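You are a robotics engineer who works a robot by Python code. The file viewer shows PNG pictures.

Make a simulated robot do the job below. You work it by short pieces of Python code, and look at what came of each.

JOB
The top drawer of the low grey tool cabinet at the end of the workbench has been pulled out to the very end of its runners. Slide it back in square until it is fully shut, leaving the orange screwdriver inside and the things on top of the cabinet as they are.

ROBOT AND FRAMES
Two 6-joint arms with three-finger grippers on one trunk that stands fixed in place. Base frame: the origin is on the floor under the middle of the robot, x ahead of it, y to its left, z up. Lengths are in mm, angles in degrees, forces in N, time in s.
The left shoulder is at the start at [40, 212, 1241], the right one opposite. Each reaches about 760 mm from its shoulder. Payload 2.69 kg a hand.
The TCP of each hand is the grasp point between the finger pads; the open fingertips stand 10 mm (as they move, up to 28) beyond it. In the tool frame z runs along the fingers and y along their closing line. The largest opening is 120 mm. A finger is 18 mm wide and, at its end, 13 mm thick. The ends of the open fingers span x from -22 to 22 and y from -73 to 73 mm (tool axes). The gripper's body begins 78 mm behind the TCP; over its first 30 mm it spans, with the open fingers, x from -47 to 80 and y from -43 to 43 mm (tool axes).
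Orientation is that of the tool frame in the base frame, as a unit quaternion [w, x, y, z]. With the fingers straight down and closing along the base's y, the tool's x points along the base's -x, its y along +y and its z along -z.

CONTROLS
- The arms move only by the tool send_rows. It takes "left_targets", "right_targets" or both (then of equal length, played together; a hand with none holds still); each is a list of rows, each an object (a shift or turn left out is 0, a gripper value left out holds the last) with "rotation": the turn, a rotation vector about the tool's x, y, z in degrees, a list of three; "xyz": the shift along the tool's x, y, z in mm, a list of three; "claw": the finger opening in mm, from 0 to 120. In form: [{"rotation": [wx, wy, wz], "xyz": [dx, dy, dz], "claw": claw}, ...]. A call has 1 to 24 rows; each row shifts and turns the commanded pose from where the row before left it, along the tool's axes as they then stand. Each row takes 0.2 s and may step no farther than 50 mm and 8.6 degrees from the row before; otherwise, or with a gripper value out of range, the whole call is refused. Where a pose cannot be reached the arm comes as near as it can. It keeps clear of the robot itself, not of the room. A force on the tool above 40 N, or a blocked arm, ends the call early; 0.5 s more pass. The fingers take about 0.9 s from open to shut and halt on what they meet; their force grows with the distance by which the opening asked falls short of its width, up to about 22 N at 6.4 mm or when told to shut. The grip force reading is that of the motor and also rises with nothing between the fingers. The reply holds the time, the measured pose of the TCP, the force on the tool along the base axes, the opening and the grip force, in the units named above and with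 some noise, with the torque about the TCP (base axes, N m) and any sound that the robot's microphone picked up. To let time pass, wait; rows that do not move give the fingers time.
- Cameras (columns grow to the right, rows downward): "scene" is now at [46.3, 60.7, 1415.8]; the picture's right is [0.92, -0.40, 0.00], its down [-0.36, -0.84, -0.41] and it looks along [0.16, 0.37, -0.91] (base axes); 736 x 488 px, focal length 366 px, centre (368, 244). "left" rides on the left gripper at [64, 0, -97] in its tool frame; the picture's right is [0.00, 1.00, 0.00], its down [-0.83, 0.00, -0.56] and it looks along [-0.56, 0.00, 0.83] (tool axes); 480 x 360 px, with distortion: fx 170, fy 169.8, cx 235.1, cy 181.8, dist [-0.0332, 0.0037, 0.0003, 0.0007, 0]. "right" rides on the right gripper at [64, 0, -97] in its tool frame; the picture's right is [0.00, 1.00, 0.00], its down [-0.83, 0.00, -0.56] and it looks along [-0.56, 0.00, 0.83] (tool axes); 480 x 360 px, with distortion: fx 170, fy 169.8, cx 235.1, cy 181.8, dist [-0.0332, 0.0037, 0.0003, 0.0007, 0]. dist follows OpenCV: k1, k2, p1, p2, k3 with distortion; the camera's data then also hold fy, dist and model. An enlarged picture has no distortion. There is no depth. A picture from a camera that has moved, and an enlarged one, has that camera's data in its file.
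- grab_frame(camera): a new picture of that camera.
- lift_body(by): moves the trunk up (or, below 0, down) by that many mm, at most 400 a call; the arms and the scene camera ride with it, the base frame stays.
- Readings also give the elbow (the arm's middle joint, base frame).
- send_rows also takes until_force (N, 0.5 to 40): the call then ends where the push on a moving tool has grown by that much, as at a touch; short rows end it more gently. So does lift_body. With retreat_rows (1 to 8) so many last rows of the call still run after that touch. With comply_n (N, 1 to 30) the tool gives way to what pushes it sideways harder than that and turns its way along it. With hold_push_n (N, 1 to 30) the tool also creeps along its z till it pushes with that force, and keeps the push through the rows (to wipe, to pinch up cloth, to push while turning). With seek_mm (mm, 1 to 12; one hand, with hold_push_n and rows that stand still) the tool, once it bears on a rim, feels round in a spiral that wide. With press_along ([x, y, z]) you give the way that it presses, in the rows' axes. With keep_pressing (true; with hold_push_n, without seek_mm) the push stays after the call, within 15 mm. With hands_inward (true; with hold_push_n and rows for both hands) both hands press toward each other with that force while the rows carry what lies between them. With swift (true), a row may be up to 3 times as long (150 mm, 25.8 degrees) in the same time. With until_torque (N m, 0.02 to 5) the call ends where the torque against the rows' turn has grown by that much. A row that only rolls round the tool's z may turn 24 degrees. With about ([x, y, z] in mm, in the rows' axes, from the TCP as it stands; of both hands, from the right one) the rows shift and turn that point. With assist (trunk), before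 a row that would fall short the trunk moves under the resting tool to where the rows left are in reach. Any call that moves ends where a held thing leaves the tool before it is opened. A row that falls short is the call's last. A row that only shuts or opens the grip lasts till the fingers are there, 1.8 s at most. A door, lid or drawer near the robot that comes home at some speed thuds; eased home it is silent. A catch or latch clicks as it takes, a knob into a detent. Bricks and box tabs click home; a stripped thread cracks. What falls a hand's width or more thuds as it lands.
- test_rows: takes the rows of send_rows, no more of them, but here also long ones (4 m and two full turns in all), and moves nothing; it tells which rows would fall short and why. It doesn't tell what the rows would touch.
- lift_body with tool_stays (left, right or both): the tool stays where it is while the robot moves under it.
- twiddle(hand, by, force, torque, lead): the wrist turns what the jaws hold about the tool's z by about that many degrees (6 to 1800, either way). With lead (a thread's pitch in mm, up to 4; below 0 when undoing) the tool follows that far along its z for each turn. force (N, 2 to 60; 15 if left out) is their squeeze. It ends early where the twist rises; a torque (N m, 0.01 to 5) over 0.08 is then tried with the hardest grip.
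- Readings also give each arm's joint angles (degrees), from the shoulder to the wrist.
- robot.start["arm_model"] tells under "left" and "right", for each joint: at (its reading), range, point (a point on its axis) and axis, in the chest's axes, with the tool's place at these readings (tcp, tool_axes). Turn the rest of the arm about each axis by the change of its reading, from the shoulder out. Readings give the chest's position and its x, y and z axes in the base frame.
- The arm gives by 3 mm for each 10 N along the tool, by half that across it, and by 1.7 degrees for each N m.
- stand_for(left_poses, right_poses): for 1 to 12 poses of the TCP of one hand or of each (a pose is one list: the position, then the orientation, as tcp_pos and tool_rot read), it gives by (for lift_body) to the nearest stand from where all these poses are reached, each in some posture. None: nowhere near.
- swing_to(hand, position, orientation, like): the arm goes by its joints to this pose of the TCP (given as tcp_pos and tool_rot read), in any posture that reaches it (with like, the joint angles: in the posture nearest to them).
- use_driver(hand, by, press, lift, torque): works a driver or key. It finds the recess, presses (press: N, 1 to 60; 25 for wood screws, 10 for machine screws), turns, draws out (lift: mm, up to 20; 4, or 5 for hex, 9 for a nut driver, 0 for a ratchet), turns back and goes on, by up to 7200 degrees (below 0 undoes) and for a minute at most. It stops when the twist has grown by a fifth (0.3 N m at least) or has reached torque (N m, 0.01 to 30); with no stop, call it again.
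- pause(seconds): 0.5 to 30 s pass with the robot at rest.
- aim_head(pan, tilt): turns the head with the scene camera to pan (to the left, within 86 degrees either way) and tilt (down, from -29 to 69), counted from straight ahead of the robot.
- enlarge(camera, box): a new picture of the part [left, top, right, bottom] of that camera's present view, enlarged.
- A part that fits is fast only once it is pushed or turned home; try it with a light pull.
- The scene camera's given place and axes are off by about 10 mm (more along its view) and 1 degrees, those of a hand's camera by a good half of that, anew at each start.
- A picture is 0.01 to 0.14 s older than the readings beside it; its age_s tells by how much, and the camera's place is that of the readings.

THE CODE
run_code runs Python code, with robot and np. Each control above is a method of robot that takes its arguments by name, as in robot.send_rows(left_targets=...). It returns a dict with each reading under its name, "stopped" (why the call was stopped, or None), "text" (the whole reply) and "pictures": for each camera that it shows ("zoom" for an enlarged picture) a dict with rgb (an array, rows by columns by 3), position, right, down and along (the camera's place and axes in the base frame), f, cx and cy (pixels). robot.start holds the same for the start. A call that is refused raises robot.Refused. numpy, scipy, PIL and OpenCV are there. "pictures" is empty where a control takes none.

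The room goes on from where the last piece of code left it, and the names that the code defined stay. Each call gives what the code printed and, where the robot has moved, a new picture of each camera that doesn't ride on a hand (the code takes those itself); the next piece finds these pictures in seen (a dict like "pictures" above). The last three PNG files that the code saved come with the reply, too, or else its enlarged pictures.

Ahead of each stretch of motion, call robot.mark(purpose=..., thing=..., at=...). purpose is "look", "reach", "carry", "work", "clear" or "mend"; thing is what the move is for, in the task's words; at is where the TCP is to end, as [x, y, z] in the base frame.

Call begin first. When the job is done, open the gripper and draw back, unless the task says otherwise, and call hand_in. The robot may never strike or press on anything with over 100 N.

Request:
begin()

```text
The code runs in /workdir/runs/start0.
t: 0.0
left_tcp_pos: [178.0, 626.3, 796.3]
left_tool_rot: [0.0, 0.0, 1.0, 0.001]
left_force: [0.1, 0.0, -0.3]
left_torque: [0.01, -0.01, 0.04]
left_opening: 120.1
left_grasp_force: 0.1
left_joint angles: [-24.4, 70.4, 0.0, 59.0, 86.7, -59.2, -34.4]
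left_elbow: [23.4, 487.5, 1139.7]
right_tcp_pos: [265.9, -212.5, 797.5]
right_tool_rot: [-0.001, 0.0, 1.0, 0.0]
right_force: [0.4, 0.2, 0.1]
right_torque: [0.0, 0.01, 0.02]
right_opening: 120.2
right_grasp_force: 0.1
right_joint angles: [-6.1, 0.0, 0.0, 120.1, 0.0, -114.0, 0.0]
right_elbow: [36.1, -211.8, 945.4]
trunk travel left (down, up): [-368.0, 129.0]
chest position: [-0.3, 0.1, 1240.8]
chest axes: [[1.0, 0.0, -0.0001], [0.0, 1.0, -0.0002], [0.0001, 0.0002, 1.0]]
head pan, tilt: [66.5, 65.9]
at 0 s; pictures: scene
```

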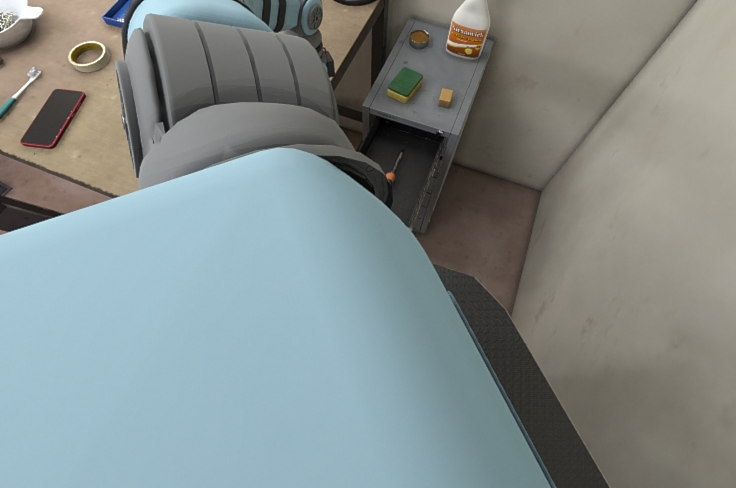

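```python
from PIL import Image
import json
print(robot.start.keys())
print(robot.start["arm_model"])
def save(p,name,scale=1):
    im=Image.fromarray(p['rgb'])
    if scale!=1: im=im.resize((int(im.width*scale),int(im.height*scale)),Image.LANCZOS)
    im.save(name)
def info(p):
    print({k:(np.round(v,4).tolist() if not isinstance(v,str) else v) for k,v in p.items() if k!='rgb'})
S0=robot.start['pictures']['scene']; info(S0)
L0=robot.grab_frame(camera='left')['pictures']['left']; info(L0); save(L0,'l0.png',2)
R0=robot.grab_frame(camera='right')['pictures']['right']; info(R0); save(R0,'r0.png',2)
Z0=robot.enlarge(camera='scene',box=[320,0,560,260])['pictures']['zoom']; info(Z0); save(Z0,'z0.png')
```

```text
dict_keys(['stopped', 'text', 't', 'left_tcp_pos', 'left_tool_rot', 'left_force', 'left_torque', 'left_opening', 'left_grasp_force', 'left_joint angles', 'left_elbow', 'right_tcp_pos', 'right_tool_rot', 'right_force', 'right_torque', 'right_opening', 'right_grasp_force', 'right_joint angles', 'right_elbow', 'trunk travel left (down, up)', 'chest position', 'chest axes', 'head pan, tilt', 'pictures', 'arm_model'])
{'left': {'at': [-24.44, 70.4, 0.0, 59.02, 86.73, -59.22, -34.37], 'range': [[-66.0, 170.0], [-23.0, 147.0], [0.0, 0.0], [2.0, 144.0], [-164.0, 164.0], [-115.0, 115.0], [-172.0, 172.0]], 'point': [[39.9, 147.1, 0.1], [39.9, 211.8, 0.2], [27.7, 294.6, -26.7], [24.5, 487.9, -100.8], [62.4, 547.4, -141.2], [177.6, 626.2, -224.4], [177.6, 626.2, -279.4]], 'axis': [[0.0, -1.0, -0.0002], [0.9104, 0.0001, -0.4136], [0.0, 0.0, 0.0], [-0.3897, -0.3352, -0.8578], [-0.7092, -0.485, 0.5117], [0.5644, -0.8255, -0.0002], [0.0001, -0.0002, 1.0]], 'slides': [False, False, False, False, False, False, False], 'tcp': [177.6, 626.2, -444.8], 'tool_axes': [[-1.0, 0.0, 0.0001],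 [0.0, 1.0, 0.0002], [-0.0001, 0.0002, -1.0]]}, 'right': {'at': [-6.14, 0.0, 0.0, 120.13, 0.0, -113.99, 0.0], 'range': [[-66.0, 170.0], [-23.0, 147.0], [0.0, 0.0], [2.0, 144.0], [-164.0, 164.0], [-115.0, 115.0], [-172.0, 172.0]], 'point': [[39.9, -147.7, 0.1], [39.9, -212.4, 0.0], [30.5, -212.3, -87.4], [36.1, -212.3, -294.4], [117.2, -212.3, -288.6], [265.6, -212.3, -222.5], [265.6, -212.3, -277.5]], 'axis': [[0.0, -1.0, -0.0002], [-0.9943, 0.0, 0.1069], [0.0, 0.0, 0.0], [0.0, -1.0, -0.0003], [0.9136, -0.0001, 0.4067], [0.0, -1.0, -0.0002], [0.0001, 0.0002, -1.0]], 'slides': [False, False, False, False, False, False, False], 'tcp': [265.6, -212.3, -442.9], 'tool_axes': [[-1.0, 0.0001, -0.0001], [0.0001, 1.0, 0.0002], [0.0001, 0.0002, -1.0]]}}
{'position': [46.3, 60.7, 1415.8], 'right': [0.9173, -0.3981, 0.0], 'down': [-0.3635, -0.8374, -0.4082], 'along': [0.1625, 0.3744, -0.9129], 'f': 366.4, 'cx': 368.0, 'cy': 244.0, 'age_s': 0.032}
{'position': [114.0, 626.9, 893.0], 'right': [0.0045, 1.0, 0.0006], 'down': [0.8319, -0.0041, 0.555], 'along': [0.555, -0.002, -0.8319], 'f': 170.0, 'cx': 235.1, 'cy': 181.8, 'fy': 169.8, 'dist': [-0.0332, 0.0037, 0.0003, 0.0007, 0.0], 'model': 'radial', 'age_s': 0.043}
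{'position': [202.5, -212.4, 893.7], 'right': [-0.0049, 1.0, -0.0007], 'down': [0.832, 0.0044, 0.5547], 'along': [0.5547, 0.0022, -0.832], 'f': 170.0, 'cx': 235.1, 'cy': 181.8, 'fy': 169.8, 'dist': [-0.0332, 0.0037, 0.0003, 0.0007, 0.0], 'model': 'radial', 'age_s': 0.019}
{'position': [46.3, 60.7, 1415.8], 'right': [0.9173, -0.3981, 0.0], 'down': [-0.3635, -0.8374, -0.4082], 'along': [0.1625, 0.3744, -0.9129], 'f': 687.7, 'cx': 232.9, 'cy': 458.0, 'age_s': 0.032}
at 0 s; pictures: l0.png, r0.png, z0.png
```

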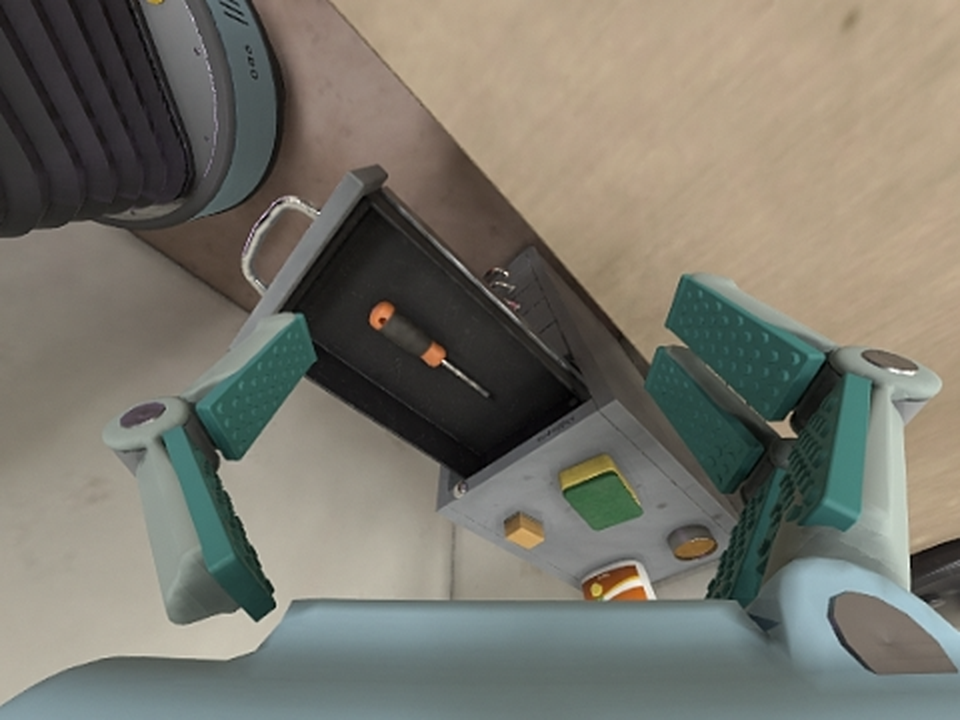

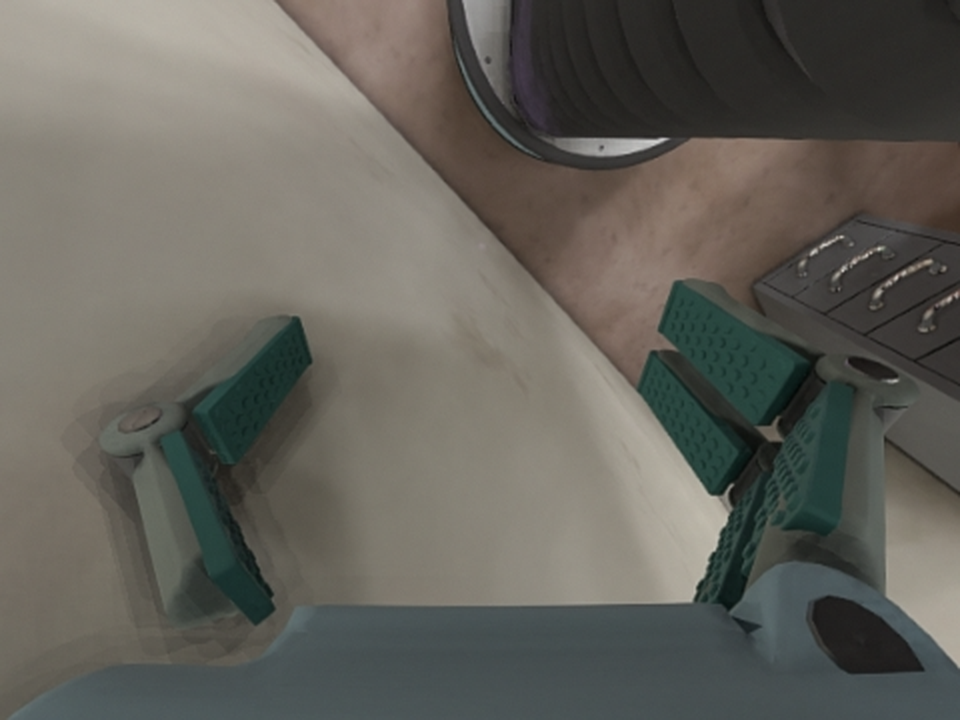

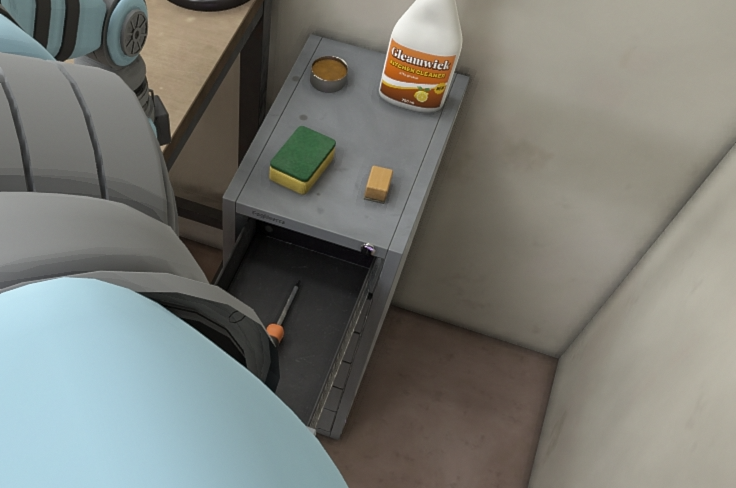

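```python
ZL1=robot.enlarge(camera='left',box=[100,60,260,200])['pictures']['zoom']; info(ZL1); save(ZL1,'zl1.png'); print(ZL1['rgb'].shape)
ZL2=robot.enlarge(camera='left',box=[200,160,390,310])['pictures']['zoom']; info(ZL2); save(ZL2,'zl2.png'); print(ZL2['rgb'].shape)
ZS1=robot.enlarge(camera='scene',box=[345,0,510,150])['pictures']['zoom']; info(ZS1); save(ZS1,'zs1.png'); print(ZS1['rgb'].shape)
```

```text
{'position': [114.0, 626.9, 893.0], 'right': [0.0045, 1.0, 0.0006], 'down': [0.8319, -0.0041, 0.555], 'along': [0.555, -0.002, -0.8319], 'f': 419.4, 'cx': 381.9, 'cy': 312.5, 'age_s': 0.043}
(358, 480, 3)
{'position': [114.0, 626.9, 893.0], 'right': [0.0045, 1.0, 0.0006], 'down': [0.8319, -0.0041, 0.555], 'along': [0.555, -0.002, -0.8319], 'f': 390.4, 'cx': 96.1, 'cy': 51.5, 'age_s': 0.043}
(358, 480, 3)
{'position': [46.3, 60.7, 1415.8], 'right': [0.9173, -0.3981, 0.0], 'down': [-0.3635, -0.8374, -0.4082], 'along': [0.1625, 0.3744, -0.9129], 'f': 1192.0, 'cx': 174.4, 'cy': 793.8, 'age_s': 0.032}
(488, 736, 3)
at 0 s; pictures: zl1.png, zl2.png, zs1.png
```

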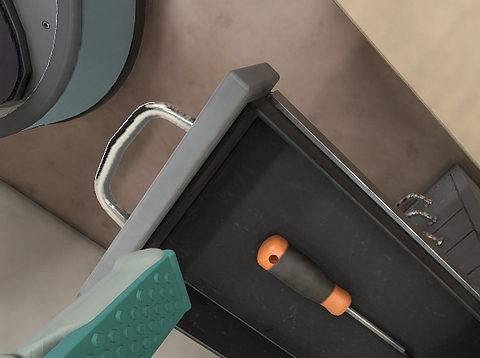

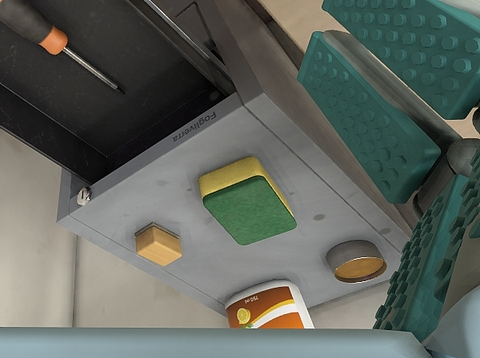

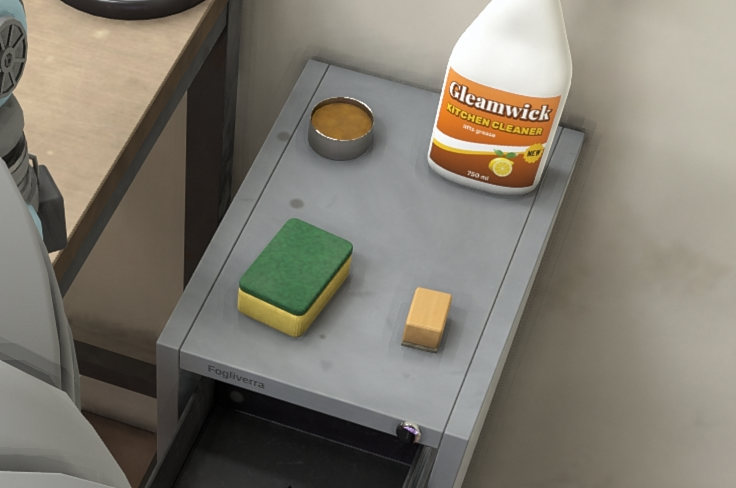

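```python
import cv2
def ray(p,u,v):
    if 'dist' in p:
        K=np.array([[p['f'],0,p['cx']],[0,p['fy'],p['cy']],[0,0,1]])
        x,y=cv2.undistortPoints(np.array([[[u,v]]],float),K,np.array(p['dist']))[0,0]
    else:
        x=(u-p['cx'])/p['f']; y=(v-p['cy'])/p['f']
    d=np.array(p['along'])+x*np.array(p['right'])+y*np.array(p['down'])
    return np.array(p['position'],float), d/np.linalg.norm(d)
def tri(*rs):
    A=np.zeros((3,3));b=np.zeros(3)
    for o,d in rs:
        M=np.eye(3)-np.outer(d,d);A+=M;b+=M@o
    X=np.linalg.solve(A,b)
    return X,[round(float(np.linalg.norm(np.cross(X-o,d))),1) for o,d in rs]
def atz(r,z):
    o,d=r; return o+d*(z-o[2])/d[2]
def proj(p,X):
    X=np.array(X,float)-np.array(p['position'])
    c=np.array([X@np.array(p['right']),X@np.array(p['down']),X@np.array(p['along'])])
    x,y=c[0]/c[2],c[1]/c[2]
    if 'dist' in p:
        k1,k2,p1,p2,k3=p['dist']; r2=x*x+y*y; s=1+k1*r2+k2*r2*r2
        x,y=x*s+2*p1*x*y+p2*(r2+2*x*x), y*s+p1*(r2+2*y*y)+2*p2*x*y
    return np.array([p['cx']+p['f']*x,p['cy']+p.get('fy',p['f'])*y])
np.set_printoptions(precision=1,suppress=True)
for n,a,b in [('top front left',(ZL2,264,93),(ZS1,157,342)),('top front right',(ZL2,56,222),(ZS1,468,440)),('lock',(ZL2,83,196),(ZS1,408,433)),('tin',(ZL2,360,268),(ZS1,342,118)),('spot',(ZL2,319,217),(ZS1,296,203)),('sd tip',(ZL2,123,93),(Z0,298,283)),('sd collar',(ZL2,54,41),(Z0,275,332))]:
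    print(n,tri(ray(*a),ray(*b)))
save(ZL1,'zl1.png',2);save(ZL2,'zl2.png',2)
ZR=robot.enlarge(camera='right',box=[360,90,480,230])['pictures']['zoom']; info(ZR); save(ZR,'zr.png',2)
```

```text
top front left (array([340.2, 778.2, 628.9]), [5.4, 5.4])
top front right (array([537.8, 580.4, 625.2]), [4.5, 4.5])
lock (array([500.1, 612.7, 617.1]), [4.3, 4.3])
tin (array([610.3, 956.8, 640.8]), [3.9, 3.9])
spot (array([530.2, 888.9, 623.9]), [4.4, 4.4])
sd tip (array([417.5, 659.2, 532. ]), [2.4, 2.4])
sd collar (array([339.2, 582.6, 542.4]), [4.4, 4.4])
{'position': [202.5, -212.4, 893.7], 'right': [-0.0049, 1.0, -0.0007], 'down': [0.832, 0.0044, 0.5547], 'along': [0.5547, 0.0022, -0.832], 'f': 409.2, 'cx': -159.0, 'cy': 235.7, 'age_s': 0.019}
at 0 s; pictures: zl1.png, zl2.png, zr.png
```

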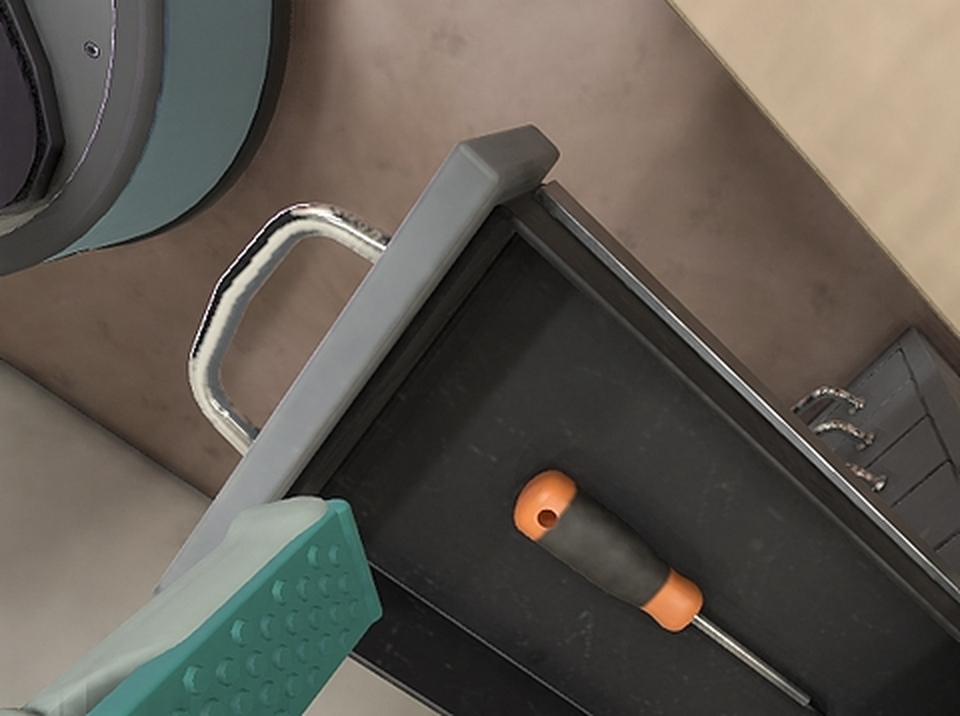

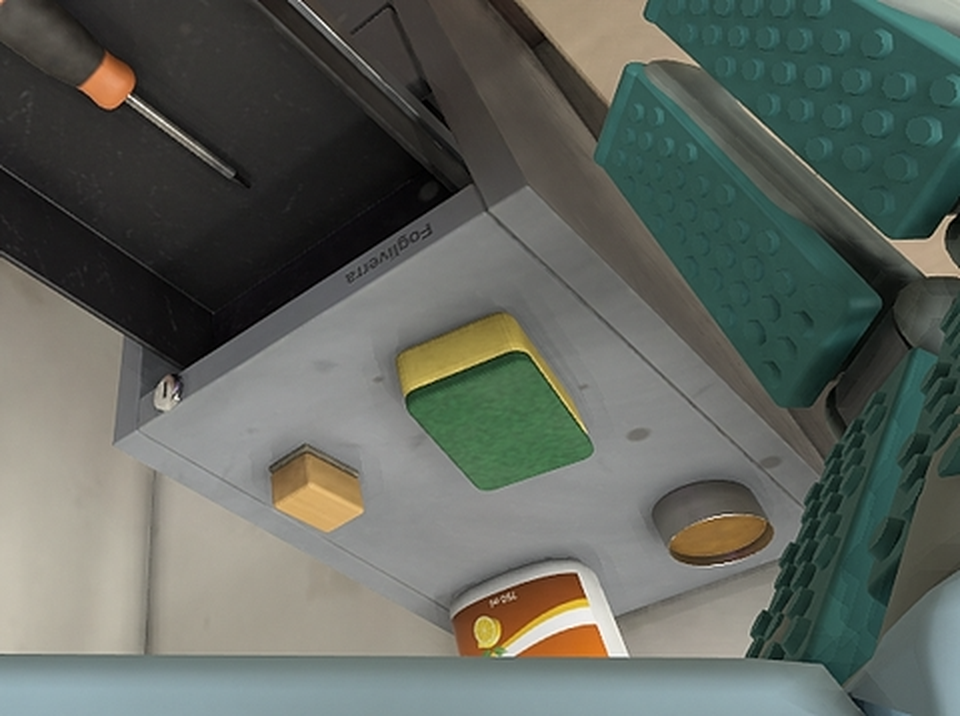

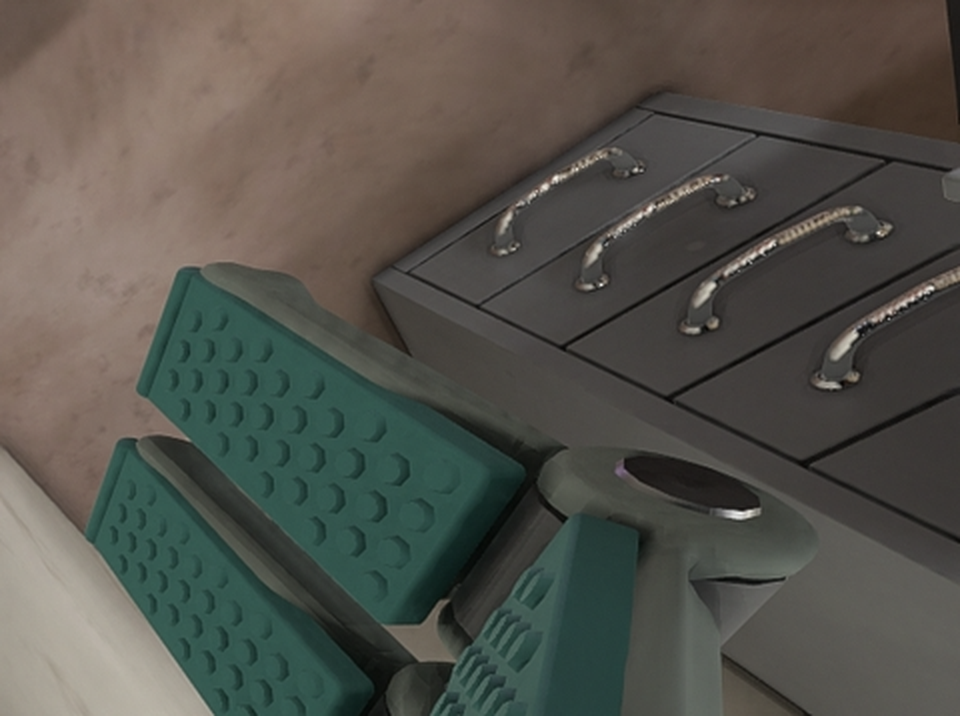

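```python
U=np.array([1,1,0])/2**.5; V=np.array([-1,1,0])/2**.5; Z=np.array([0,0,1.])
def uvz(X): return np.array([X@U,X@V,X[2]])
def W(u,v,z): return u*U+v*V+z*Z
def atplane(r,n,c):
    o,d=r; return o+d*(c-o@n)/(d@n)
zt=627
for n,a in [('FL',(ZL2,264,93)),('FR',(ZL2,56,222)),('FLin',(ZL2,244,105.5)),('FRin',(ZL2,68,215)),('sFL',(ZS1,157,342)),('sFR',(ZS1,468,440)),('sBL',(ZS1,312,58)),('sBR',(ZS1,585,131)),('L side far',(ZL2,400,240)),('R side far',(ZL2,225,316))]:
    print(n,uvz(atz(ray(*a),zt)))
print('top panel lower edge', uvz(atplane(ray(ZL2,236,92),U,790)))
for z in (600,606,612):
  print(z)
  for n,a in [('front top L',(460,141)),('back top L',(498,178)),('front edge far',(160,585)),('back edge far',(280,497))]:
    print(n,uvz(atz(ray(ZL1,a[0]/2,a[1]/2),z)))
for n,a in [('front top L',(460,141)),('back top L',(498,178)),('front bot L',(532,124)),('back bot L',(560,154))]:
    print(n,uvz(atplane(ray(ZL1,a[0]/2,a[1]/2),V,288)))
for z in (550,560,570):
  print(z)
  for n,a in [('h L foot',(382,250)),('h L corner',(300,217)),('h mid',(228,292)),('h R corner',(205,380)),('h R foot',(248,440))]:
    print(n,uvz(atz(ray(ZL1,a[0]/2,a[1]/2),z)))
print('bench edge')
print(tri(ray(ZS1,50,265),ray(ZL1,440,120)))
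for z in (700,720,740,760):
    print(z,[uvz(atz(r,z)) for r in (ray(ZL1,334,0),ray(ZL1,479,165),ray(ZS1,50,265),ray(ZS1,212,0),ray(S0,0,152),ray(S0,110,195))])
print('floor corner',uvz(atz(ray(Z0,558,357),0)),uvz(atz(ray(Z0,528,487),0)),uvz(atz(ray(Z0,393,305),0)))
print('right cam: floor corners',uvz(atz(ray(ZR,374/2,280/2),0)),uvz(atz(ray(ZR,665/2,92/2),0)))
for a in [(505,248),(628,168),(592,283),(735,197),(698,325),(868,232),(835,380)]:
    print(uvz(atplane(ray(ZR,a[0]/2,a[1]/2),U,790)))
for a in [(480,305),(565,347),(672,399),(807,463)]:
    print('gap',uvz(atplane(ray(ZR,a[0]/2,a[1]/2),U,790)))
print(uvz(np.array(robot.start['left_tcp_pos'])),uvz(np.array(robot.start['right_tcp_pos'])))
```

```text
FL [785.1 309.7 627. ]
FR [782.7  35.9 627. ]
FLin [785. 289. 627.]
FRin [783.5  55.6 627. ]
sFL [799.9 312.3 627. ]
sFR [795.1  30.3 627. ]
sBL [1204.9  307.7  627. ]
sBR [1200.7   28.3  627. ]
L side far [1102.9  300.7  627. ]
R side far [1120.5   34.6  627. ]
top panel lower edge [790.  286.2 601.3]
600
front top L [472.  284.4 600. ]
back top L [486.  284.2 600. ]
front edge far [473.3  65.  600. ]
back edge far [489.4 135.9 600. ]
606
front top L [473.1 286.  606. ]
back top L [486.7 285.9 606. ]
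front edge far [474.4  71.1 606. ]
back edge far [490.1 140.6 606. ]
612
front top L [474.2 287.6 612. ]
back top L [487.5 287.5 612. ]
front edge far [475.4  77.2 612. ]
back edge far [490.8 145.2 612. ]
front top L [474.4 288.  613.3]
back top L [487.8 288.  614. ]
front bot L [474.7 288.  523.7]
back bot L [488.6 288.  526.4]
550
h L foot [462.3 219.8 550. ]
h L corner [434.8 208.5 550. ]
h mid [427.7 164.3 550. ]
h R corner [436.6 124.6 550. ]
h R foot [461.1 112.5 550. ]
560
h L foot [464.1 224.  560. ]
h L corner [437.4 213.  560. ]
h mid [430.6 170.1 560. ]
h R corner [439.1 131.6 560. ]
h R foot [462.9 119.8 560. ]
570
h L foot [465.9 228.1 570. ]
h L corner [440.  217.5 570. ]
h mid [433.4 175.9 570. ]
h R corner [441.7 138.5 570. ]
h R foot [464.7 127.1 570. ]
bench edge
(array([160.3, 619.9, 896.5]), [46.8, 46.8])
700 [array([504.3, 357.4, 700. ]), array([589.6, 358.4, 700. ]), array([778. , 397.1, 700. ]), array([1143.9,  393.9,  700. ]), array([ 273.6, 1042. ,  700. ]), array([271.4, 718.7, 700. ])]
720 [array([506.4, 358. , 720. ]), array([582.8, 358.8, 720. ]), array([758.4, 386.3, 720. ]), array([1114.1,  383.2,  720. ]), array([ 268.1, 1013.2,  720. ]), array([265.9, 698.9, 720. ])]
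740 [array([508.4, 358.5, 740. ]), array([576. , 359.3, 740. ]), array([738.7, 375.5, 740. ]), array([1084.2,  372.5,  740. ]), array([262.6, 984.3, 740. ]), array([260.4, 679.1, 740. ])]
760 [array([510.4, 359.1, 760. ]), array([569.2, 359.7, 760. ]), array([719.1, 364.7, 760. ]), array([1054.4,  361.7,  760. ]), array([257. , 955.5, 760. ]), array([255. , 659.3, 760. ])]
floor corner [1200.9 -389.3    0. ] [ 838.8 -390.8    0. ] [1202.1   23.7   -0. ]
right cam: floor corners [782.8  28.9   0. ] [784.  308.5   0. ]
[790.  116.7  59.2]
[790.  229.1  55.9]
[790.  115.9 157.7]
[790.  227.8 156. ]
[790.  115.7 254.1]
[790.  227.2 254.2]
[790.  114.9 353. ]
gap [790.   56.4 108.5]
gap [790.   55.2 206.2]
gap [790.   54.6 304.3]
gap [790.   54.9 400.4]
[568.7 317.  796.3] [  37.8 -338.3  797.5]
at 0 s; pictures: none, as the robot has not moved
```

```python
print('wall by right cam',[uvz(atz(ray(R0,a/2,b/2),0)) for a,b in [(277,1),(450,188),(638,385)]])
print('wall by left cam',[uvz(atz(ray(ZL1,a/2,b/2),0)) for a,b in [(0,358),(210,497)]])
ZS2=robot.enlarge(camera='scene',box=[350,100,470,250])['pictures']['zoom']; save(ZS2,'zs2.png',1.6)
ZL3=robot.enlarge(camera='left',box=[170,75,310,215])['pictures']['zoom']; save(ZL3,'zl3.png',2)
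ZR2=robot.enlarge(camera='right',box=[0,130,200,340])['pictures']['zoom']; save(ZR2,'zr2.png',2)
```

```text
wall by right cam [array([-430.1, -391.6,    0. ]), array([  27. , -395.3,    0. ]), array([ 868.6, -377. ,    0. ])]
wall by left cam [array([ 132.7, -386.6,    0. ]), array([ 361. , -385.6,    0. ])]
at 0 s; pictures: zs2.png, zl3.png, zr2.png
```

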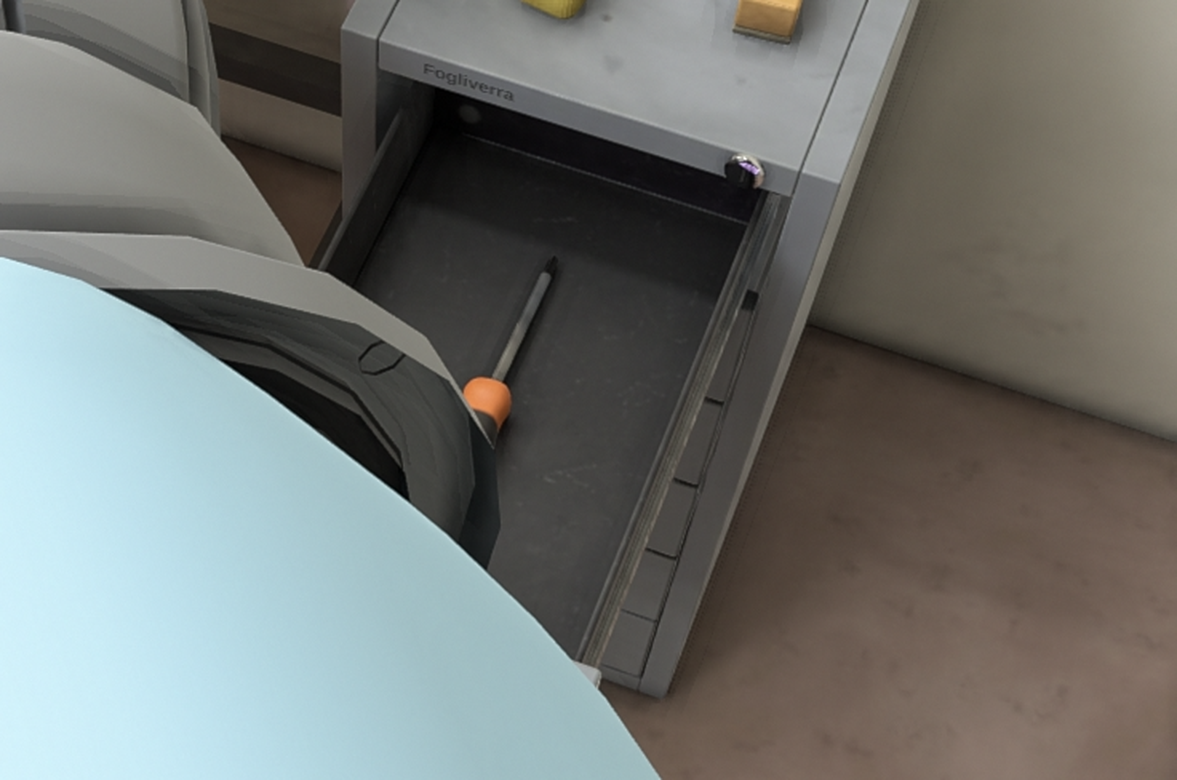

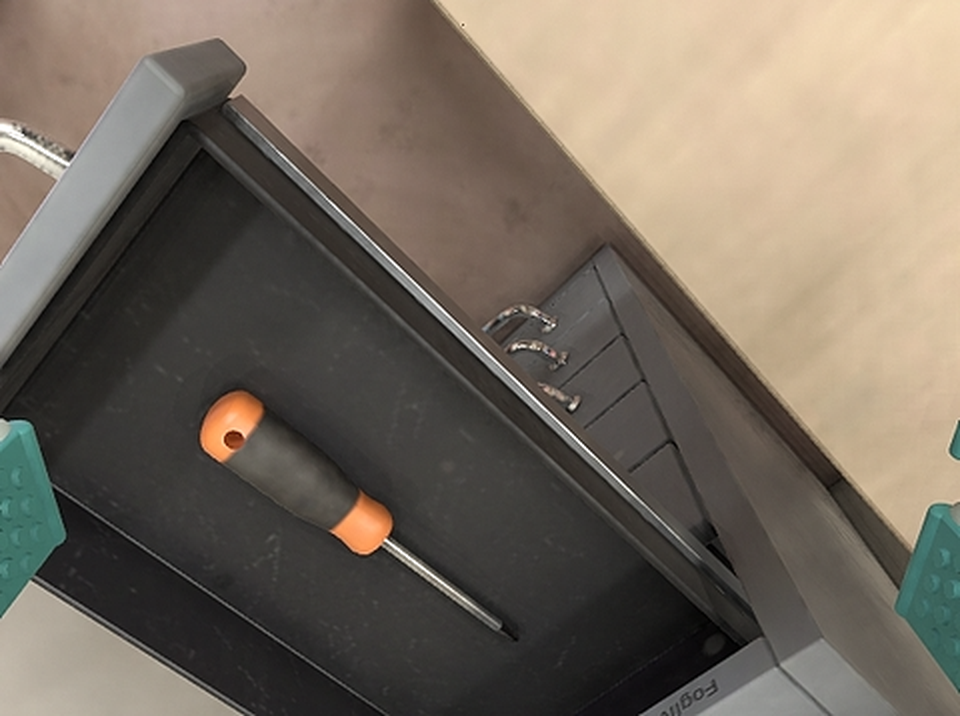

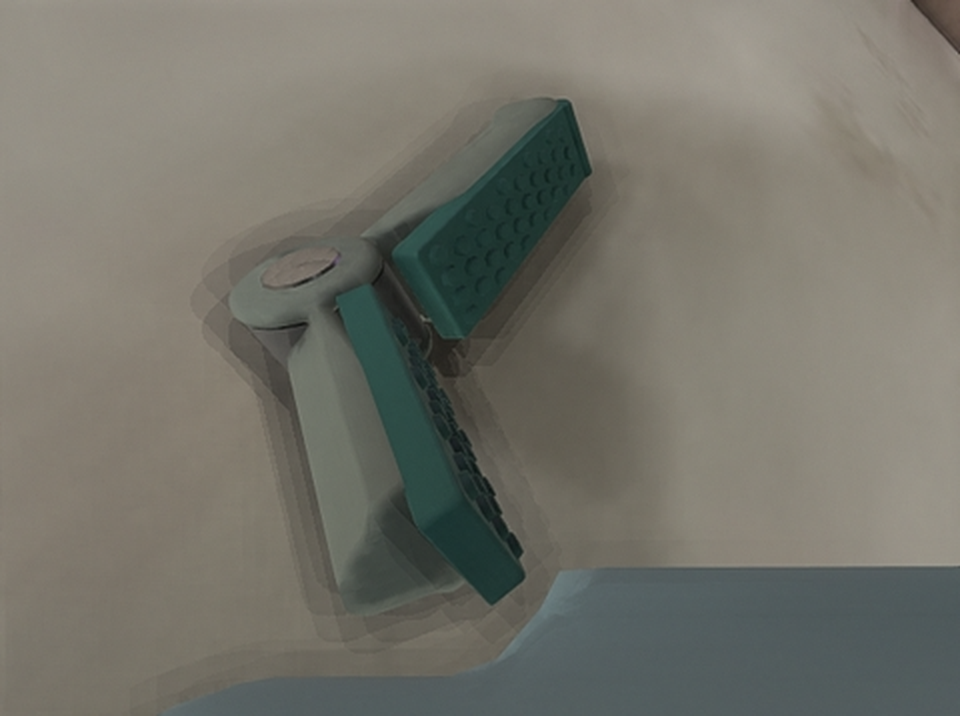

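```python
def lineN(p,a,b,s=1):
    n=np.cross(ray(p,a[0]/s,a[1]/s)[1],ray(p,b[0]/s,b[1]/s)[1]); return n/np.linalg.norm(n)
def vdir(ns):
    d=np.linalg.svd(np.array(ns))[2][-1]; d=d*np.sign(d@U); e=uvz(d); return np.degrees([np.arctan2(e[1],e[0]),np.arcsin(e[2])])
print('drawer yaw,pitch',vdir([lineN(ZL3,(186,122),(742,647),2),lineN(ZL3,(32,581),(240,715),2),lineN(ZL3,(55,488),(388,715),2),lineN(ZL3,(225,105),(750,625),2)]))
print('cabinet',vdir([lineN(ZL2,(528,186),(800,462),2),lineN(ZL2,(488,211),(790,492),2),lineN(ZL2,(113,443),(450,632),2),lineN(ZL2,(137,430),(450,612),2)]))
print('scene, right rail', [uvz(atplane(ray(ZS2,a/1.6,b/1.6),V,62)) for a,b in [(765,195),(578,660)]])
print('drawer front right back corner',uvz(atplane(ray(ZS2,601/1.6,670/1.6),V,51)))
from scipy.spatial.transform import Rotation as Rot
from scipy.optimize import least_squares
AM=robot.start['arm_model']
def fk(q,side='left',h=1240.8):
    m=AM[side]; R=np.eye(3); t=np.zeros(3); pts=[]
    for i in range(7):
        p=np.array(m['point'][i]); a=np.array(m['axis'][i]); pts.append(R@p+t)
        if np.linalg.norm(a)<.5: continue
        Ri=Rot.from_rotvec(a/np.linalg.norm(a)*np.radians(q[i]-m['at'][i])).as_matrix()
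        t=t+R@(p-Ri@p); R=R@Ri
    off=np.array([0,0,h])
    return R@np.array(m['tcp'])+t+off, R@np.array(m['tool_axes']).T, np.array(pts)+off
idx=[0,1,3,4,5,6]
def ik(P,Rm,q0,h,side='left'):
    rg=np.array(AM[side]['range'])[idx]
    def f(x):
        q=np.zeros(7);q[idx]=x;p,R,_=fk(q,side,h)
        return np.r_[p-P,200*Rot.from_matrix(R@Rm.T).as_rotvec()]
    s=least_squares(f,np.clip(np.array(q0)[idx],rg[:,0]+.01,rg[:,1]-.01),bounds=(rg[:,0],rg[:,1]))
    q=np.zeros(7);q[idx]=s.x;return q,np.linalg.norm(s.fun)
def Rpush(a):
    a=np.radians(a); z=np.cos(a)*U-np.sin(a)*Z; x=V; return np.c_[x,np.cross(z,x),z]
def quat(Rm): 
    q=Rot.from_matrix(Rm).as_quat(); return [float(q[3]),*map(float,q[:3])]
def Rq(q): return Rot.from_quat([q[1],q[2],q[3],q[0]]).as_matrix()
q0=robot.start['left_joint angles']
for a in (35,45):
  for dz in (-230,-260):
    print('pitch',a,'dz',dz); q=q0; Rm=Rpush(a)
    for u in (420,474,550,630,710,795):
        P=W(u,171,585)-Rm@np.array([0,13,28])
        q,e=ik(P,Rm,q,1240.8+dz); _,_,pts=fk(q,h=1240.8+dz)
        print(u,q,round(e,1),'elbow',uvz(pts[3]),'wrist',uvz(pts[5]))
```

```text
drawer yaw,pitch [-0.6 -0.4]
cabinet [0.1 0.5]
scene, right rail [array([740.5,  62. , 664.3]), array([446.2,  62. , 695.1])]
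drawer front right back corner [441.4  51.  702.7]
pitch 35 dz -230
420 [-57.1  18.4   0.  124.7 -52.3 -49.9   2.5] 0.0 elbow [ 89.1 341.5 836.7] wrist [209.1 171.  716.9]
474 [-51.2  30.    0.  122.  -42.1 -54.8   3.7] 0.0 elbow [154.  352.8 830.4] wrist [263.1 171.  716.9]
550 [-42.6  42.4   0.  114.1 -29.9 -54.9   5.6] 0.0 elbow [228.5 350.4 832.8] wrist [339.1 171.  716.9]
630 [-31.   48.4   0.  101.  -18.8 -47.9   1.1] 0.0 elbow [278.9 330.5 829.8] wrist [419.1 171.  716.9]
710 [-14.8  48.1   0.   82.4  -8.  -37.5 -13.5] 0.0 elbow [315.7 292.2 814.6] wrist [499.1 171.  716.9]
795 [ 10.   44.    0.   51.5   6.6 -23.5 -42.5] 0.0 elbow [367.1 220.3 808.2] wrist [584.1 171.  716.9]
pitch 35 dz -260
420 [-60.4  21.8   0.  132.3 -49.1 -55.    0.5] 0.0 elbow [ 97.6 356.1 822.4] wrist [209.1 171.  716.9]
474 [-54.7  35.7   0.  129.4 -39.  -61.4   4.6] 0.0 elbow [173.  368.4 820.7] wrist [263.1 171.  716.9]
550 [-46.8  50.4   0.  121.2 -26.5 -61.6  10. ] 0.0 elbow [254.6 364.1 832.8] wrist [339.1 171.  716.9]
630 [-35.5  56.4   0.  107.8 -15.3 -53.4   6.4] 0.0 elbow [300.  344.8 832.9] wrist [419.1 171.  716.9]
710 [-18.6  54.2   0.   89.5  -4.1 -42.4 -10.3] 0.0 elbow [325.9 309.8 809.6] wrist [499.1 171.  716.9]
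795 [  5.9  48.1   0.   61.2   9.4 -30.3 -40. ] 0.0 elbow [366.  242.1 789.2] wrist [584.1 171.  716.9]
pitch 45 dz -230
420 [-58.   29.6   0.  132.4 -32.1 -59.9  -3.6] 0.0 elbow [137.8 366.3 852.5] wrist [235.2 171.  751.5]
474 [-52.6  42.8   0.  128.2 -22.8 -62.9   2.4] 0.0 elbow [209.6 371.3 858.3] wrist [289.2 171.  751.5]
550 [-44.5  55.    0.  118.3 -10.7 -59.1   5.6] 0.0 elbow [278.6 360.5 871.6] wrist [365.2 171.  751.5]
630 [-31.4  57.7   0.  103.4   1.7 -50.7  -4.9] 0.0 elbow [312.3 337.7 862.9] wrist [445.2 171.  751.5]
710 [-12.5  53.4   0.   83.2  14.3 -43.5 -28.1] 0.0 elbow [336.9 295.5 834.6] wrist [525.2 171.  751.5]
795 [ 15.4  46.6   0.   49.7  25.8 -34.8 -61.6] 0.0 elbow [385.3 215.4 824.2] wrist [610.2 171.  751.5]
pitch 45 dz -260
420 [-61.4  35.6   0.  139.5 -30.4 -66.5  -0.8] 0.0 elbow [160.2 380.7 842.4] wrist [235.2 171.  751.5]
474 [-57.1  52.2   0.  135.  -20.9 -69.6   9.7] 0.0 elbow [245.6 381.2 859.9] wrist [289.2 171.  751.5]
550 [-51.4  68.2   0.  124.6  -8.9 -64.1  18.6] 0.0 elbow [322.4 361.9 891.3] wrist [365.2 171.  751.5]
630 [-37.8  68.8   0.  109.4   3.9 -53.3   6.2] 0.0 elbow [340.7 345.2 880.2] wrist [445.2 171.  751.5]
710 [-16.2  60.1   0.   89.3  17.4 -46.7 -22.9] 0.0 elbow [347.5 311.2 832.8] wrist [525.2 171.  751.5]
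795 [ 12.   50.5   0.   58.6  26.9 -40.8 -57.2] 0.0 elbow [384.4 234.9 804.4] wrist [610.2 171.  751.5]
at 0 s; pictures: none, as the robot has not moved
```

```python
def Rp(a,yaw): return Rot.from_rotvec(Z*np.radians(yaw)).as_matrix()@Rpush(a)
def dbench(X,flat=False):
    e=uvz(X); d=np.array([max(0,255-e[0]),max(0,360-e[1]),0 if flat else max(0,e[2]-765)]); return np.linalg.norm(d)
for a in (35,45,55):
 for yaw in (0,15,30):
  for dz in (-190,-210,-230):
    q=q0; Rm=Rp(a,yaw); c3=[];c2=[];es=[];q1=[];q6=[]
    for u in (430,474,520,560,600,650,710,795):
        P=W(u,171,585)-Rm@np.array([0,13,28])
        q,e=ik(P,Rm,q,1240.8+dz); _,_,pts=fk(q,h=1240.8+dz)
        seg=[pts[3]+(pts[5]-pts[3])*t for t in np.linspace(0,1,6)]
        c3.append(min(dbench(s) for s in seg)); c2.append(min(dbench(s,True) for s in seg)); es.append(e); q1.append(q[0]); q6.append(q[5])
    print(a,yaw,dz,'err',round(max(es),1),'elbow end',round(q[3]),'clear3',round(min(c3)),'flat',round(min(c2)),'q1min',round(min(q1)))
print('bench front edge', [uvz(atz(ray(S0,*a),765)) for a in [(0,152),(60,176),(110,195)]])
```

```text
35 0 -190 err 0.0 elbow end 30 clear3 85 flat 45 q1min -51
35 0 -210 err 0.0 elbow end 43 clear3 73 flat 32 q1min -54
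35 0 -230 err 0.0 elbow end 51 clear3 65 flat 20 q1min -56
35 15 -190 err 0.0 elbow end 25 clear3 97 flat 88 q1min -43
35 15 -210 err 0.0 elbow end 40 clear3 82 flat 76 q1min -45
35 15 -230 err 0.0 elbow end 49 clear3 68 flat 65 q1min -46
35 30 -190 err 14.1 elbow end 12 clear3 136 flat 135 q1min -34
35 30 -210 err 3.6 elbow end 12 clear3 126 flat 126 q1min -35
35 30 -230 err 0.0 elbow end 31 clear3 117 flat 117 q1min -36
45 0 -190 err 0.0 elbow end 30 clear3 93 flat 20 q1min -53
45 0 -210 err 0.0 elbow end 42 clear3 87 flat 9 q1min -55
45 0 -230 err 0.0 elbow end 50 clear3 83 flat 0 q1min -57
45 15 -190 err 0.0 elbow end 26 clear3 86 flat 60 q1min -44
45 15 -210 err 0.0 elbow end 39 clear3 72 flat 48 q1min -45
45 15 -230 err 0.0 elbow end 48 clear3 59 flat 37 q1min -46
45 30 -190 err 11.7 elbow end 12 clear3 110 flat 106 q1min -34
45 30 -210 err 2.2 elbow end 12 clear3 98 flat 96 q1min -35
45 30 -230 err 0.0 elbow end 32 clear3 88 flat 88 q1min -35
55 0 -190 err 3.8 elbow end 12 clear3 111 flat 4 q1min -53
55 0 -210 err 0.0 elbow end 29 clear3 105 flat 0 q1min -55
55 0 -230 err 0.0 elbow end 39 clear3 100 flat 0 q1min -58
55 15 -190 err 5.8 elbow end 12 clear3 95 flat 33 q1min -44
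55 15 -210 err 0.0 elbow end 25 clear3 84 flat 24 q1min -45
55 15 -230 err 0.0 elbow end 37 clear3 75 flat 13 q1min -46
55 30 -190 err 17.4 elbow end 12 clear3 90 flat 73 q1min -34
55 30 -210 err 9.2 elbow end 12 clear3 77 flat 63 q1min -35
55 30 -230 err 1.7 elbow end 12 clear3 61 flat 55 q1min -35
bench front edge [array([255.6, 948.3, 765. ]), array([253.4, 782.8, 765. ]), array([253.6, 654.4, 765. ])]
at 0 s; pictures: none, as the robot has not moved
```

```python
def Rf(a,yaw):
    z=Rp(a,yaw)[:,2]; x=np.cross(U,z); x/=np.linalg.norm(x)
    if x@V<0: x=-x
    return np.c_[x,np.cross(z,x),z]
tip=np.array([0,13,28.])
def evalp(fR,dz,show=False,us=(430,474,520,560,600,650,710,750,795)):
    q=q0; c3=[];c2=[];es=[]
    for u in us:
        Rm=fR(u); P=W(u,171,583)-Rm@tip
        q,e=ik(P,Rm,q,1240.8+dz); _,_,pts=fk(q,h=1240.8+dz)
        seg=[pts[3]+(pts[5]-pts[3])*t for t in np.linspace(0,.5,3)]
        c3.append(min(dbench(s) for s in seg)); c2.append(min(dbench(s,True) for s in seg)); es.append(e)
        if show: print(u,q,round(e,1),'elbow',uvz(pts[3]),'wrist',pts[5],round(c3[-1]))
    return 'err',round(max(es),1),'elbow end',round(q[3]),'clear3',round(min(c3)),'flat',round(min(c2))
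for a in (25,30,35):
 for yaw in (15,20,25):
  for dz in (-200,-215,-230):
    print(a,yaw,dz,*evalp(lambda u:Rf(a,yaw),dz))
# trunk outline from the left camera
for a in [(283,100),(262,180),(205,215),(130,228)]:
    print('base rim',atz(ray(L0,a[0]/2,a[1]/2),60))
```

```text
25 15 -200 err 0.3 elbow end 12 clear3 106 flat 104
25 15 -215 err 0.0 elbow end 34 clear3 96 flat 95
25 15 -230 err 0.0 elbow end 43 clear3 86 flat 86
25 20 -200 err 3.6 elbow end 12 clear3 118 flat 118
25 20 -215 err 0.0 elbow end 29 clear3 109 flat 109
25 20 -230 err 0.0 elbow end 40 clear3 101 flat 101
25 25 -200 err 8.3 elbow end 12 clear3 132 flat 132
25 25 -215 err 0.0 elbow end 17 clear3 124 flat 124
25 25 -230 err 0.0 elbow end 34 clear3 116 flat 116
30 15 -200 err 0.0 elbow end 29 clear3 95 flat 91
30 15 -215 err 0.0 elbow end 40 clear3 84 flat 81
30 15 -230 err 0.0 elbow end 47 clear3 73 flat 72
30 20 -200 err 0.0 elbow end 22 clear3 107 flat 105
30 20 -215 err 0.0 elbow end 36 clear3 97 flat 96
30 20 -230 err 0.0 elbow end 44 clear3 88 flat 88
30 25 -200 err 3.0 elbow end 12 clear3 121 flat 120
30 25 -215 err 0.0 elbow end 29 clear3 112 flat 112
30 25 -230 err 0.0 elbow end 40 clear3 104 flat 104
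35 15 -200 err 0.0 elbow end 34 clear3 87 flat 78
35 15 -215 err 0.0 elbow end 43 clear3 75 flat 69
35 15 -230 err 0.0 elbow end 49 clear3 65 flat 60
35 20 -200 err 0.0 elbow end 29 clear3 97 flat 93
35 20 -215 err 0.0 elbow end 39 clear3 86 flat 84
35 20 -230 err 0.0 elbow end 46 clear3 77 flat 76
35 25 -200 err 0.0 elbow end 17 clear3 109 flat 108
35 25 -215 err 0.0 elbow end 34 clear3 100 flat 100
35 25 -230 err 0.0 elbow end 42 clear3 91 flat 91
base rim [ 40.  256.9  60. ]
base rim [181.1 168.7  60. ]
base rim [250.4   9.3  60. ]
base rim [ 274.5 -188.7   60. ]
at 0 s; pictures: none, as the robot has not moved
```

```python
RM=Rf(33,25); DZ=-220
print(np.round(np.array([uvz(c) for c in RM.T])*100))
print(evalp(lambda u:RM,DZ,True,us=(450,474,520,560,600,650,710,750,786,795)))
def rows_from(poses,P0,R0,claws=None):
    rows=[];P,R=np.array(P0,float),R0
    for i,(Pn,Rn) in enumerate(poses):
        r={'xyz':[float(x) for x in R.T@(Pn-P)],'rotation':[float(x) for x in np.degrees(Rot.from_matrix(R.T@Rn).as_rotvec())]}
        if claws is not None and claws[i] is not None: r['claw']=float(claws[i])
        rows.append(r);P,R=Pn,Rn
    return rows
def ease(n,k=3):
    w=np.minimum(1,np.minimum(np.arange(1,n+1),np.arange(n,0,-1))/k); return np.cumsum(w)/w.sum()
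P0=np.array(robot.start['left_tcp_pos']); RL0=Rq(robot.start['left_tool_rot'])
P1=W(452,171,585-DZ)-RM@tip
rv=Rot.from_matrix(RL0.T@RM).as_rotvec(); print('turn',np.degrees(np.linalg.norm(rv)),P1)
n=15; s=ease(n)
poses=[(P0+(P1-P0)*t+Z*15*np.sin(np.pi*t),RL0@Rot.from_rotvec(rv*t).as_matrix()) for t in s]
claws=[120 if t<.25 else max(0,120*(1-(t-.25)/.6)) for t in s]
q=q0
for (P,R),c in zip(poses,claws):
    q,e=ik(P,R,q,1240.8); print(uvz(P),q,round(e,1),uvz(fk(q)[2][3]),round(c))
rowsL=rows_from(poses,P0,RL0,claws)
PR0=np.array(robot.start['right_tcp_pos']); RR0=Rq(robot.start['right_tool_rot'])
rowsR=rows_from([(PR0+np.array([-6,22,0])*t,RR0) for t in s],PR0,RR0)
print(robot.test_rows(left_targets=rowsL,right_targets=rowsR)['text'])
print(robot.stand_for(left_poses=[[*map(float,W(u,171,585)-RM@tip),*quat(RM)] for u in (452,550,650,795)])['text'])
```

```text
[[  0.  84.  55.]
 [ 65. -41.  64.]
 [ 76.  35. -54.]]
450 [-37.6   8.3   0.  118.9 -51.4 -71.8 -41.6] 0.0 elbow [ 98.5 261.2 774.4] wrist [116.3 241.2 710. ] 185
474 [-34.5  12.8   0.  117.2 -47.2 -73.9 -41.6] 0.0 elbow [125.7 265.7 769.7] wrist [133.2 258.2 710. ] 160
520 [-28.5  20.3   0.  112.5 -39.8 -75.8 -41.2] 0.0 elbow [174.3 269.  766.2] wrist [165.8 290.7 710. ] 122
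560 [-23.2  25.4   0.  107.1 -34.3 -75.3 -41. ] 0.0 elbow [211.3 266.3 766.8] wrist [194. 319. 710.] 103
600 [-17.6  29.3   0.  100.5 -29.8 -73.1 -41.6] 0.0 elbow [243.5 258.7 768.9] wrist [222.3 347.3 710. ] 102
650 [ -9.7  32.3   0.   90.3 -25.8 -68.3 -43.4] 0.0 elbow [278.7 242.3 772.1] wrist [257.7 382.6 710. ] 118
710 [  1.7  33.8   0.   74.6 -23.6 -60.  -46.9] 0.0 elbow [318.  211.9 778.3] wrist [300.1 425.1 710. ] 149
750 [ 11.3  33.7   0.   60.6 -24.3 -52.5 -49.3] 0.0 elbow [346.  183.8 787.4] wrist [328.4 453.3 710. ] 178
786 [ 22.8  33.2   0.   42.5 -28.4 -42.9 -49.9] 0.0 elbow [376.7 149.5 805.6] wrist [353.9 478.8 710. ] 214
795 [ 26.9  32.9   0.   35.9 -30.9 -39.5 -49. ] 0.0 elbow [386.7 138.  814. ] wrist [360.2 485.2 710. ] 227
('err', np.float64(0.0), 'elbow end', 36, 'clear3', 102, 'flat', 102)
turn 81.18538528942787 [180.9 416.3 812. ]
[565.  313.1 797.9] [-29.5  72.7   0.   64.2  86.9 -55.7 -30.4] 0.0 [ 362.6  332.7 1151.5] 120
[557.5 305.4 801.1] [-39.1  77.8   0.   73.1  86.  -48.4 -22.3] 0.0 [ 368.2  336.5 1175.5] 120
[546.2 293.8 805.7] [-56.7  90.    0.   83.6  83.2 -34.3  -6.4] 1.7 [ 396.   318.  1217.8] 120
[534.9 282.3 809.9] [-56.1  90.    0.   91.8  64.9 -38.9   8.6] 6.6 [ 396.2  317.9 1218. ] 120
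[523.7 270.7 813.5] [-56.6  90.    0.  100.2  50.  -45.1  20.4] 6.6 [ 396.   318.  1217.8] 108
[512.4 259.1 816.4] [-57.9  90.    0.  107.7  38.8 -51.6  28.1] 2.2 [ 395.7  318.4 1217.5] 93
[501.1 247.5 818.4] [-47.4  75.8   0.  113.5  29.5 -67.7  16.6] 0.0 [ 355.   346.5 1172. ] 78
[489.9 235.9 819.6] [-41.5  64.4   0.  117.8  19.  -79.3   6.8] 0.0 [ 320.   353.2 1127.6] 62
[478.6 224.4 820. ] [-38.1  53.7   0.  120.9   7.4 -86.7  -3.4] 0.0 [ 284.5  348.9 1087.2] 47
[467.3 212.8 819.5] [-36.3  43.3   0.  122.8  -5.1 -90.1 -14.2] 0.0 [ 246.6  337.  1052.5] 32
[456.1 201.2 818.3] [-35.6  33.4   0.  123.5 -17.7 -89.5 -24.3] 0.0 [ 207.3  320.2 1025.7] 16
[444.8 189.6 816.5] [-35.7  24.2   0.  123.1 -29.6 -85.5 -32.7] 0.0 [ 168.4  300.8 1007.6] 1
[433.5 178.  814.4] [-36.4  15.9   0.  121.7 -40.5 -79.4 -38.7] 0.0 [132.3 281.  997.8] 0
[426.  170.3 812.8] [-37.1  11.1   0.  120.2 -47.5 -74.7 -41.2] 0.0 [110.7 268.3 994.8] 0
[422.3 166.5 812. ] [-37.5   8.8   0.  119.3 -50.9 -72.3 -41.9] 0.0 [100.8 262.3 994.2] 0
left hand would fall short: row 4, 5, 6, 7, 8, 9 (row 4: the arm can't take that pose from this posture; short by 15.0 mm and 6.0 degrees; another posture of the arm reaches the last pose; with assist the robot looks for a place from which the rows are in reach)
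by: -300.0
at 0 s; pictures: scene
```

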